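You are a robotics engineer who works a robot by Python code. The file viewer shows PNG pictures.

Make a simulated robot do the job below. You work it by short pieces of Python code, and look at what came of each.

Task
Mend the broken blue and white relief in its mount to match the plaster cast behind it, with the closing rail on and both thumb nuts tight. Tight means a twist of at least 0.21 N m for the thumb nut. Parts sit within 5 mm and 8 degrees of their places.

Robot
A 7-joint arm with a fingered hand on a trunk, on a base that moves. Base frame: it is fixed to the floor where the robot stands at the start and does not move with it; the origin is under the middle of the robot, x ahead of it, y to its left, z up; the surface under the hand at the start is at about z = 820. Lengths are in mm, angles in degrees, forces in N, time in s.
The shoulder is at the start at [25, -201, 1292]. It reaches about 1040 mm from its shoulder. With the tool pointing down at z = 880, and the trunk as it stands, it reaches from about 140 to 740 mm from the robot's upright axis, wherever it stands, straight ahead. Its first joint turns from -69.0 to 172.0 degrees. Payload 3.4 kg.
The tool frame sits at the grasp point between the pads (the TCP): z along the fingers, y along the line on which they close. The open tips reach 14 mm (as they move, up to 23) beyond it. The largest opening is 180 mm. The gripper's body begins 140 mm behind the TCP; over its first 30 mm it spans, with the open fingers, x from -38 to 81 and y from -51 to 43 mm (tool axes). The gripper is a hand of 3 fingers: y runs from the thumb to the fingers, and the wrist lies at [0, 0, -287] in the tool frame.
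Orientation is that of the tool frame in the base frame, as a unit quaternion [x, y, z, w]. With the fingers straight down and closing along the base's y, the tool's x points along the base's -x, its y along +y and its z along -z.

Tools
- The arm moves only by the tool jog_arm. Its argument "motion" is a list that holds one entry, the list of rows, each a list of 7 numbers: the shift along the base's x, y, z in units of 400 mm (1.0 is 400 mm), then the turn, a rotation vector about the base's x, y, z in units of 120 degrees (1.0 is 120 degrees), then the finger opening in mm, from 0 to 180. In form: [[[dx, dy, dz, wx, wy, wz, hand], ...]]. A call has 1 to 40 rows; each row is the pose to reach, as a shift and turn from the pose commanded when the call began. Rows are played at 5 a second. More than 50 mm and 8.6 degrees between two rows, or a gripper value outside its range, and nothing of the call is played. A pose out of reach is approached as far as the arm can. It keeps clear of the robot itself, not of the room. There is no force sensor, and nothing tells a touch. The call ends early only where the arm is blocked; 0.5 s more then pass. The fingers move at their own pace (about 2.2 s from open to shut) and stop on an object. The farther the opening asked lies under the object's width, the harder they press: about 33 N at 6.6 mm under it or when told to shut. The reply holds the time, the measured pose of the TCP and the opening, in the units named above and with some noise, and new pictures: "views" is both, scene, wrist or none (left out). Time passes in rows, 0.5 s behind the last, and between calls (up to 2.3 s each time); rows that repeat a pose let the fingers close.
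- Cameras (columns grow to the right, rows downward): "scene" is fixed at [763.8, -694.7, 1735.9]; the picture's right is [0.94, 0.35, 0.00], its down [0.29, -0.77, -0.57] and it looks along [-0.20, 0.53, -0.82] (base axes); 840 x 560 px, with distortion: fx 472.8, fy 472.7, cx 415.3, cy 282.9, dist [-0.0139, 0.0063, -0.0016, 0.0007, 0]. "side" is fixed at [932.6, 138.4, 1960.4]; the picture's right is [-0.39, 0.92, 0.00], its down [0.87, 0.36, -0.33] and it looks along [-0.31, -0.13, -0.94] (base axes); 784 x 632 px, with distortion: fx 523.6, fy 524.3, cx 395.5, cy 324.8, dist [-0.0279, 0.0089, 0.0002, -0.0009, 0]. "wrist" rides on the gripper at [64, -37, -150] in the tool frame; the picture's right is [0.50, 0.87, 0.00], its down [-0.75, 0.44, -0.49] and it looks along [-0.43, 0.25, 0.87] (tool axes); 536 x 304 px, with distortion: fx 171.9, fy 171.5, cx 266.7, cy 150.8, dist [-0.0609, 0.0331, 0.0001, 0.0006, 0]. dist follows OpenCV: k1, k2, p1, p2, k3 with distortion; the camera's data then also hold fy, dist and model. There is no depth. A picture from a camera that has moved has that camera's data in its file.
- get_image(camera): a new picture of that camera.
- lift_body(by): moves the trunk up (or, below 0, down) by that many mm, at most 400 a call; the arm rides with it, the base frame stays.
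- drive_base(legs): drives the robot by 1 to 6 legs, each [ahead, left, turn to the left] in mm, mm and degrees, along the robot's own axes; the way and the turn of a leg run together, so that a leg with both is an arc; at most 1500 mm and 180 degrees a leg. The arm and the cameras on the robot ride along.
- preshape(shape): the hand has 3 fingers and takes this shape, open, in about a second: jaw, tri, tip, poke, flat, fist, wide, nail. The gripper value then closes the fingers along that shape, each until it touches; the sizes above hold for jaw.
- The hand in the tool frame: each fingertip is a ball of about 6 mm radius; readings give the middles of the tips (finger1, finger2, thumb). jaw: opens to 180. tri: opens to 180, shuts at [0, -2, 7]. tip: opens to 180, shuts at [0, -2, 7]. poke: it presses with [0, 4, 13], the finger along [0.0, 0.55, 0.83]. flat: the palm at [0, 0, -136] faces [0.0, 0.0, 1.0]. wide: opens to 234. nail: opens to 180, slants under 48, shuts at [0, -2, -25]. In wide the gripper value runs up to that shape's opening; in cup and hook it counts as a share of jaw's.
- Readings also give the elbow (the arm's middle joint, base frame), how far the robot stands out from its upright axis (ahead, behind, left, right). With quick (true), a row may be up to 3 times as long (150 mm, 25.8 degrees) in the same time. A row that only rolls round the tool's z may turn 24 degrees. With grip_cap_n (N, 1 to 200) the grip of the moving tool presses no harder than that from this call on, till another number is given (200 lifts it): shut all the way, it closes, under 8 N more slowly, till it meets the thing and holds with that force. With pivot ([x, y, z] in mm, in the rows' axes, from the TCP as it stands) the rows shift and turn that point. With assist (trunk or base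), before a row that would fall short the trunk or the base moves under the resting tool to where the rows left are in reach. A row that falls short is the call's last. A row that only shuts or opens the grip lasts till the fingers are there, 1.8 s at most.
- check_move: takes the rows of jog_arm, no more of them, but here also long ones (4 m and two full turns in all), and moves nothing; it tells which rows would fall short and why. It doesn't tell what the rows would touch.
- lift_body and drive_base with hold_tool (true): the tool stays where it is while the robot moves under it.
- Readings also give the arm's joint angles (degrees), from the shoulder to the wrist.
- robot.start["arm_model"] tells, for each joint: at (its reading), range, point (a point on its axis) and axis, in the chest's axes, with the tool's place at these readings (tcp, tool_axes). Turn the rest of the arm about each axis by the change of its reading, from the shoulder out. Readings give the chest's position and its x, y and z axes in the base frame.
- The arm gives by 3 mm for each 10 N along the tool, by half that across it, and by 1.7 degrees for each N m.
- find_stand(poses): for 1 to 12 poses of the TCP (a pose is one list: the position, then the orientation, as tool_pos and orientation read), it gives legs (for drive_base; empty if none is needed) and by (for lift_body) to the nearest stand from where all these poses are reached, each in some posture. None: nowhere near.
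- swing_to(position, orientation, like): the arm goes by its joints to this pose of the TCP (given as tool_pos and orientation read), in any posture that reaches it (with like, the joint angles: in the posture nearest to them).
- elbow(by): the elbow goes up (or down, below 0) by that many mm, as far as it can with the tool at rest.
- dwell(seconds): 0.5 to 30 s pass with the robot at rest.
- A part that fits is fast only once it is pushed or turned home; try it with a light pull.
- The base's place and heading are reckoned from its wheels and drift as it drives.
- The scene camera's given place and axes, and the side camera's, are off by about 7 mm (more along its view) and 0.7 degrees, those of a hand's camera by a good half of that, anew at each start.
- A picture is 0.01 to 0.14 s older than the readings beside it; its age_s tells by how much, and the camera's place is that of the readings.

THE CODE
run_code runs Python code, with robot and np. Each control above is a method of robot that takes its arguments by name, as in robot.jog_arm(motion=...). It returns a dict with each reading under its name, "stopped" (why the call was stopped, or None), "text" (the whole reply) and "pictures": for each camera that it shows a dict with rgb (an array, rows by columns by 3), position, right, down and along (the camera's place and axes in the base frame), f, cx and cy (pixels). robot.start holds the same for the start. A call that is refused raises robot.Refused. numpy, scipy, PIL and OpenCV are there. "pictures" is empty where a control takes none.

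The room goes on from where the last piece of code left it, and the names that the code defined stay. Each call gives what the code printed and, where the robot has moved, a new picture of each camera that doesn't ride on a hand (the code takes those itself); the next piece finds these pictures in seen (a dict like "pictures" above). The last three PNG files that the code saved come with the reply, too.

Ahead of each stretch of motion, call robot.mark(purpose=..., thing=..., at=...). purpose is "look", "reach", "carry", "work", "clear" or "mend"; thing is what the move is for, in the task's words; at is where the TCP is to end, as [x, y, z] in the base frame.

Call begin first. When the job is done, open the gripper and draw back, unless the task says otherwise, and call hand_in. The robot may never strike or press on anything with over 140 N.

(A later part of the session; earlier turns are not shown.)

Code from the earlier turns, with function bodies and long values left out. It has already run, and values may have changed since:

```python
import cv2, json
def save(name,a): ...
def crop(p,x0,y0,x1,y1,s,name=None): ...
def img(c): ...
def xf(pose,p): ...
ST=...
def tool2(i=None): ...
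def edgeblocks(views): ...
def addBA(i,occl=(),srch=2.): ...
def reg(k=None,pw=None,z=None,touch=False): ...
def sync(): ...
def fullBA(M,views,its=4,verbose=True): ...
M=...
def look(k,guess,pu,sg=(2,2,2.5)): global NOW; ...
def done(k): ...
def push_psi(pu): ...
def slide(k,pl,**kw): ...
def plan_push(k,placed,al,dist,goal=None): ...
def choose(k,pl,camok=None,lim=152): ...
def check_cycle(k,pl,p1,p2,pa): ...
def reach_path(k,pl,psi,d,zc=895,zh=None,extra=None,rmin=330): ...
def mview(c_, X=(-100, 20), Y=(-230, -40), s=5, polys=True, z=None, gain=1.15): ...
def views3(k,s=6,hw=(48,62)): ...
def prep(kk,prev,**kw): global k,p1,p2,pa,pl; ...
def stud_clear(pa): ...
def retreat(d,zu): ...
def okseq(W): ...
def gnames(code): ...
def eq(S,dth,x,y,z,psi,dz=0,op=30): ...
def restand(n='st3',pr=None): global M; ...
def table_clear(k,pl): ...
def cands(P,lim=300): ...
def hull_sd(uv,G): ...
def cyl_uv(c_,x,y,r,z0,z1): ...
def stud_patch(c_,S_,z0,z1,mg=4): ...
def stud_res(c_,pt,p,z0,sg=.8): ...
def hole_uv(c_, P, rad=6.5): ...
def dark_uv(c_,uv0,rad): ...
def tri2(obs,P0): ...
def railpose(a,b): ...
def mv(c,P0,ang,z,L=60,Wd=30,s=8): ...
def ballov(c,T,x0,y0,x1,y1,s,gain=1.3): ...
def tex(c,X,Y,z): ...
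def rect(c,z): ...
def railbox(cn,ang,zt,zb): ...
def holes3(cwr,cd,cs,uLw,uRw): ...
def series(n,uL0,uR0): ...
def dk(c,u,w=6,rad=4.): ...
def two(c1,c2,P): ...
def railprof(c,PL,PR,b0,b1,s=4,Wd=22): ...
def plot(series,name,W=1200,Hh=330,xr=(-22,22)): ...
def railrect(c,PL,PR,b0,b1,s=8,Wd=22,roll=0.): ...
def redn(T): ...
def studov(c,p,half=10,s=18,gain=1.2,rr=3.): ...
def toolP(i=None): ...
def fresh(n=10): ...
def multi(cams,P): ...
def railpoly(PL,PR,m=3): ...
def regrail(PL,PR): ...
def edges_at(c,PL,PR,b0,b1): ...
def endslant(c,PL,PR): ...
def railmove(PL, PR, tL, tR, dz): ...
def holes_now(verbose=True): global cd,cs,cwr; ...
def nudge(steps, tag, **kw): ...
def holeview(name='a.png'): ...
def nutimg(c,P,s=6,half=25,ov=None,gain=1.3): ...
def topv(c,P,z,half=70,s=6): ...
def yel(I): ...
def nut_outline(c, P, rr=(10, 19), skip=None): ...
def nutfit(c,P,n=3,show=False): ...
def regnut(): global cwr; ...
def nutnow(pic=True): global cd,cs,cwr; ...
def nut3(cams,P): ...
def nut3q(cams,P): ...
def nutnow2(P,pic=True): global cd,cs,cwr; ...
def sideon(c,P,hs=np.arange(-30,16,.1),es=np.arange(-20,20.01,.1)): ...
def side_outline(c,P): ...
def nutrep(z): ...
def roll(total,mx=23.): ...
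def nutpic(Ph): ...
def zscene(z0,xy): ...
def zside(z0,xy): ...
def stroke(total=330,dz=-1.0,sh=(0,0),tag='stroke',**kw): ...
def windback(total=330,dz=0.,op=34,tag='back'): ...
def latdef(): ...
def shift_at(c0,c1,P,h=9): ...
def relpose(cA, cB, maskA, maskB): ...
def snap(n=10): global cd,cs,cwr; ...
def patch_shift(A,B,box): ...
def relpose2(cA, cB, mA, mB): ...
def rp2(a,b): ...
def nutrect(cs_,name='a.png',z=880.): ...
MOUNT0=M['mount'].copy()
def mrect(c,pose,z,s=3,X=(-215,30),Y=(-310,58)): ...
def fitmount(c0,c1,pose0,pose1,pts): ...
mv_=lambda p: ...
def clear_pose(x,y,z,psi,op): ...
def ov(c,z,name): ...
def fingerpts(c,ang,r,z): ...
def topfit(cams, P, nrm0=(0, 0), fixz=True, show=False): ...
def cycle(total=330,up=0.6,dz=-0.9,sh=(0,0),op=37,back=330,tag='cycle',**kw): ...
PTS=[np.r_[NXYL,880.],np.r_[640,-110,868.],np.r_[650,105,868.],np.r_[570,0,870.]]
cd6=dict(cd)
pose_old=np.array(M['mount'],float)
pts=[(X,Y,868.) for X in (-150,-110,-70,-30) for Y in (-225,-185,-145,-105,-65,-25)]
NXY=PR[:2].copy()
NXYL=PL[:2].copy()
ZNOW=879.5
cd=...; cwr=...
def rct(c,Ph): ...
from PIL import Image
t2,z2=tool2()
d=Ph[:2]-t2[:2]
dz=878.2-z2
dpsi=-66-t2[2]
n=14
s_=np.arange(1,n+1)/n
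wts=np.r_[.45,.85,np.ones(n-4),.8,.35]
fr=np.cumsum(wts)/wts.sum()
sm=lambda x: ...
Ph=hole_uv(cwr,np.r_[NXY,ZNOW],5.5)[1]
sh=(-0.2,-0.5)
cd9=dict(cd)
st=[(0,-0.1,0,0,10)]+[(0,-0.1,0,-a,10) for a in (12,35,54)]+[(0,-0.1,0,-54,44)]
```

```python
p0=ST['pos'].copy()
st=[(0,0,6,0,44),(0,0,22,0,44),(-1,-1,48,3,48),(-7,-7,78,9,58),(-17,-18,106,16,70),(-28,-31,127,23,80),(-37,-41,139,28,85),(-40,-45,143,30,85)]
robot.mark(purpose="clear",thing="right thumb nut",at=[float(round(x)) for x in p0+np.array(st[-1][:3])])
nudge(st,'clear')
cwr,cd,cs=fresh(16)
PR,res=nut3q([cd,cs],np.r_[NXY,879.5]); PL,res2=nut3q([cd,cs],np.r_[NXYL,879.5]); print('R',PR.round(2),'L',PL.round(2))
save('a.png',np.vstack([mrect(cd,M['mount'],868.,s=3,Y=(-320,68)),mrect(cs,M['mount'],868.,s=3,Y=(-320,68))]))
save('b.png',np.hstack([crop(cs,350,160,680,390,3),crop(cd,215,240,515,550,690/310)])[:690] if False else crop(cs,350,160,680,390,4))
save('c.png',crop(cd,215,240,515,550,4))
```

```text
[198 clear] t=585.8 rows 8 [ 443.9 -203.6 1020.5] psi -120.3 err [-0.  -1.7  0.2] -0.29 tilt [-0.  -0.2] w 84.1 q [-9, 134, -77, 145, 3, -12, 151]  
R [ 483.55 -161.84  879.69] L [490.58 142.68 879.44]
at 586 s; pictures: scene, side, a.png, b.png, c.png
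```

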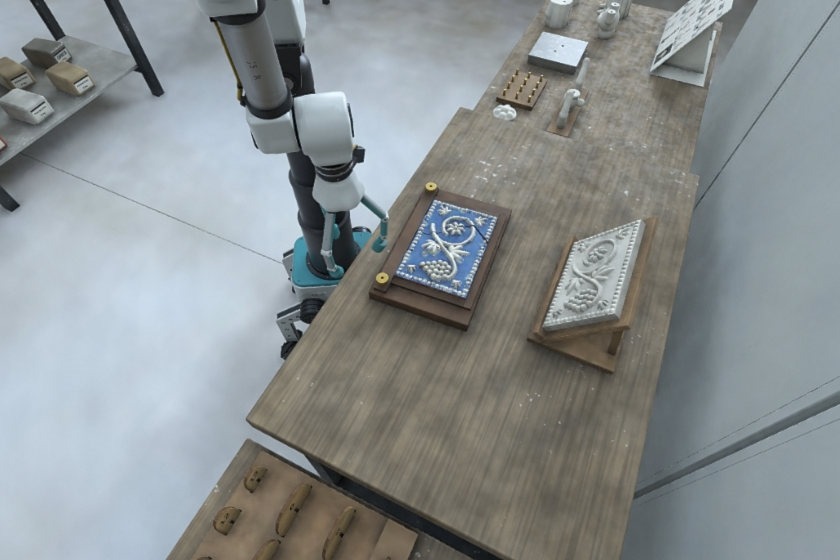

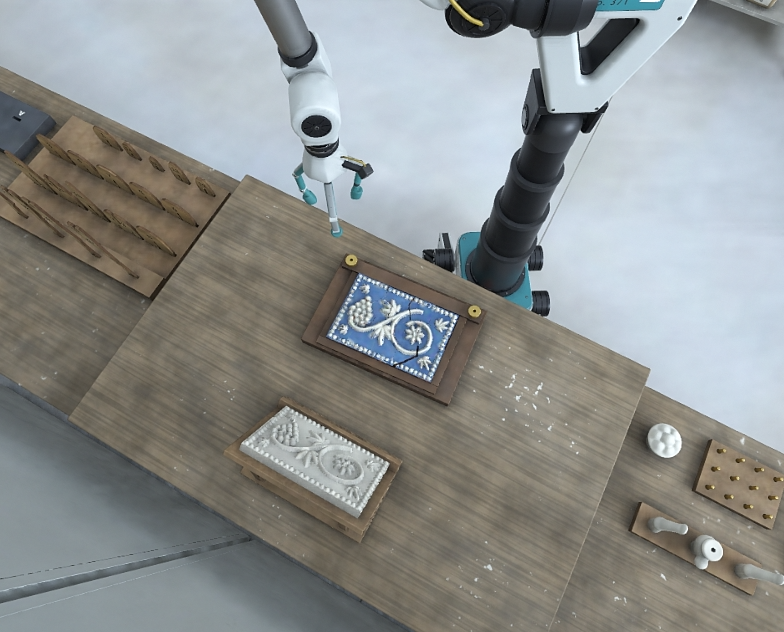

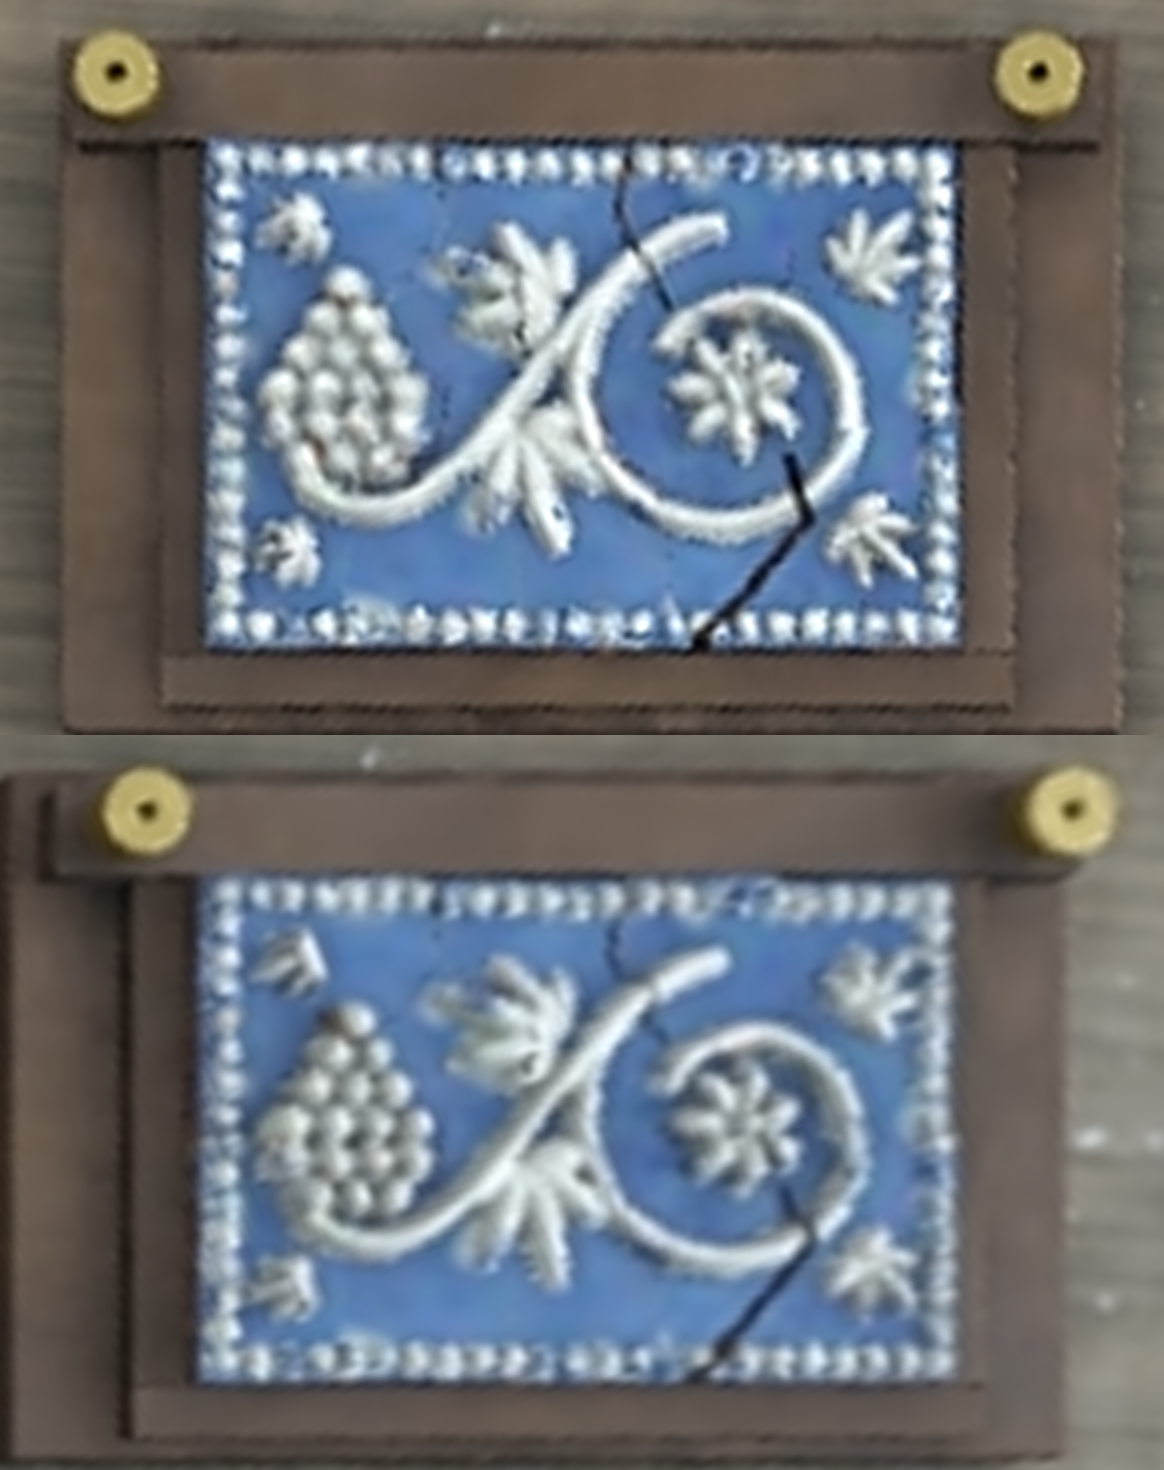

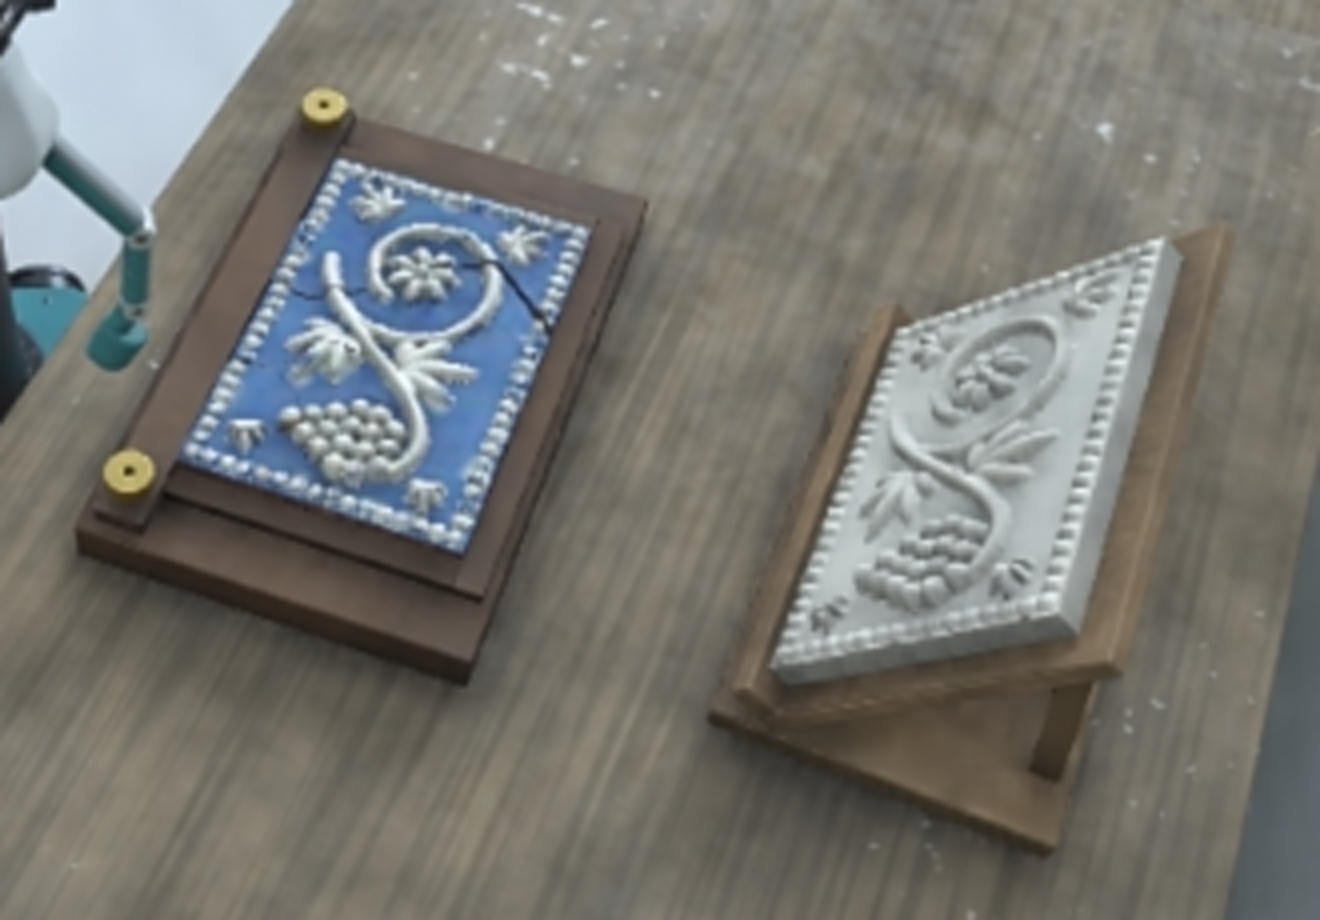

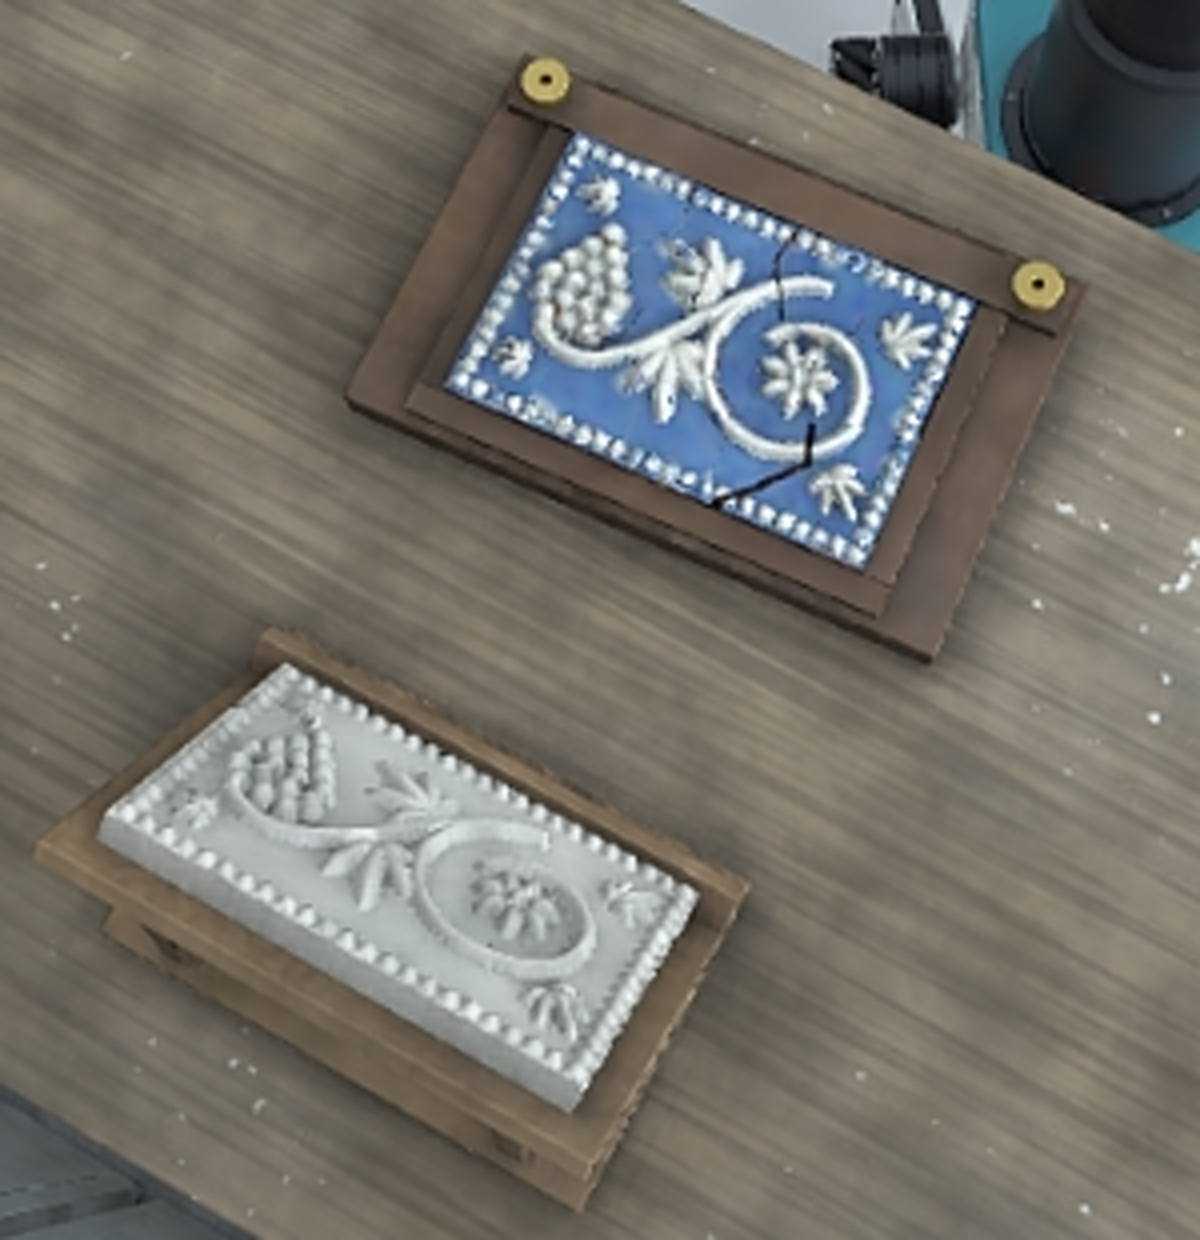

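```python
ims=[]
for nm,c in (('scene',cs),('side',cd)):
    a=np.float32(robot.start['pictures'][nm]['rgb']); b=np.float32(img(c)); b=b*(a.mean()/b.mean())
    df=np.clip(cv2.GaussianBlur(np.abs(a-b).mean(2),(0,0),1)*4,0,255)
    row=np.hstack([a,np.dstack([df]*3)]); ims.append(np.pad(row,((0,0),(0,1680-row.shape[1]),(0,0))))
Image.fromarray(np.uint8(np.clip(np.vstack(ims),0,255))).save('a.png')
ctr=np.array([[-90.,-125.]]); print('mount net shift',(xf(M['mount'],ctr)-xf(MOUNT0,ctr)).round(1),'turn',round(M['mount'][2]-MOUNT0[2],2))
p2,rs=fitmount(cd6,cd,pose_old,M['mount'],pts); print(p2.round(2),'worst shard change',np.abs(rs[:,2:]).max(),len(rs))
```

```text
mount net shift [[9.4 5.5]] turn 0.44
[675.78 112.06  -1.31] worst shard change 0.5 21
at 586 s; pictures: a.png
```

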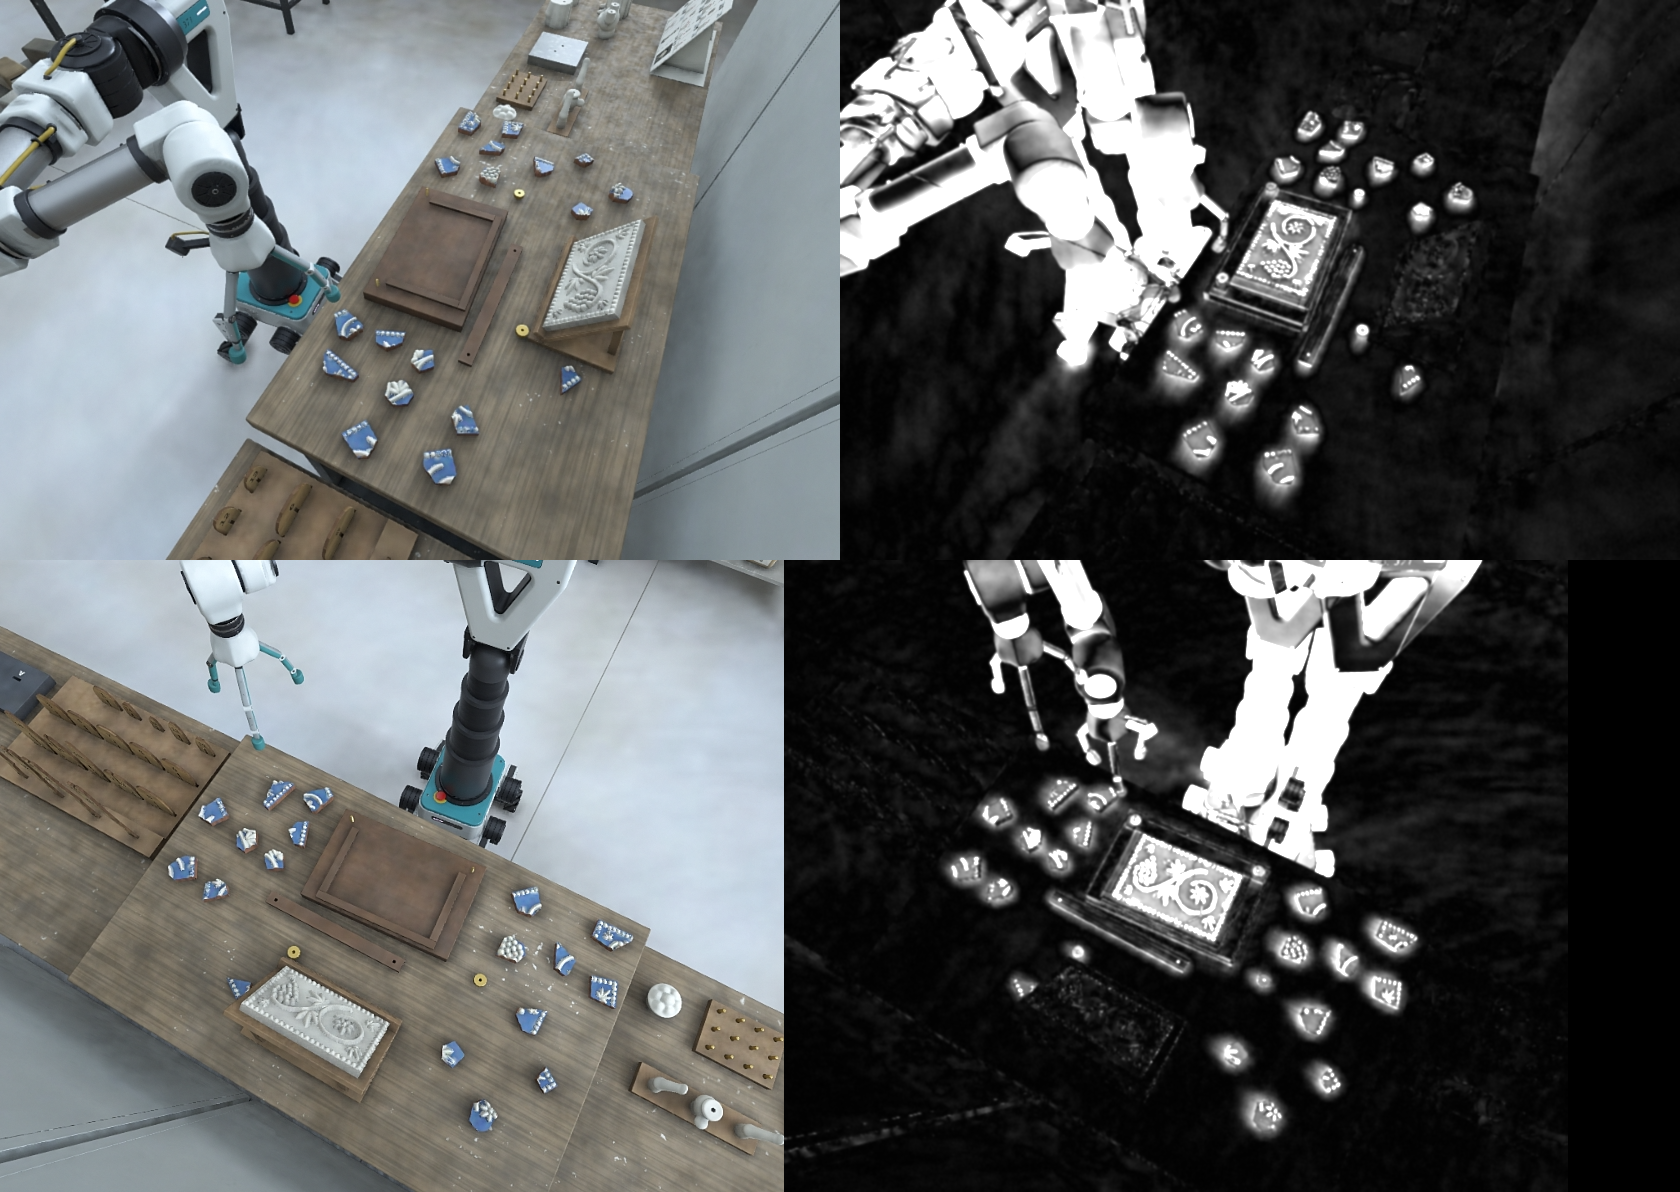

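Request:
hand_in()

```text
Handed in.
```

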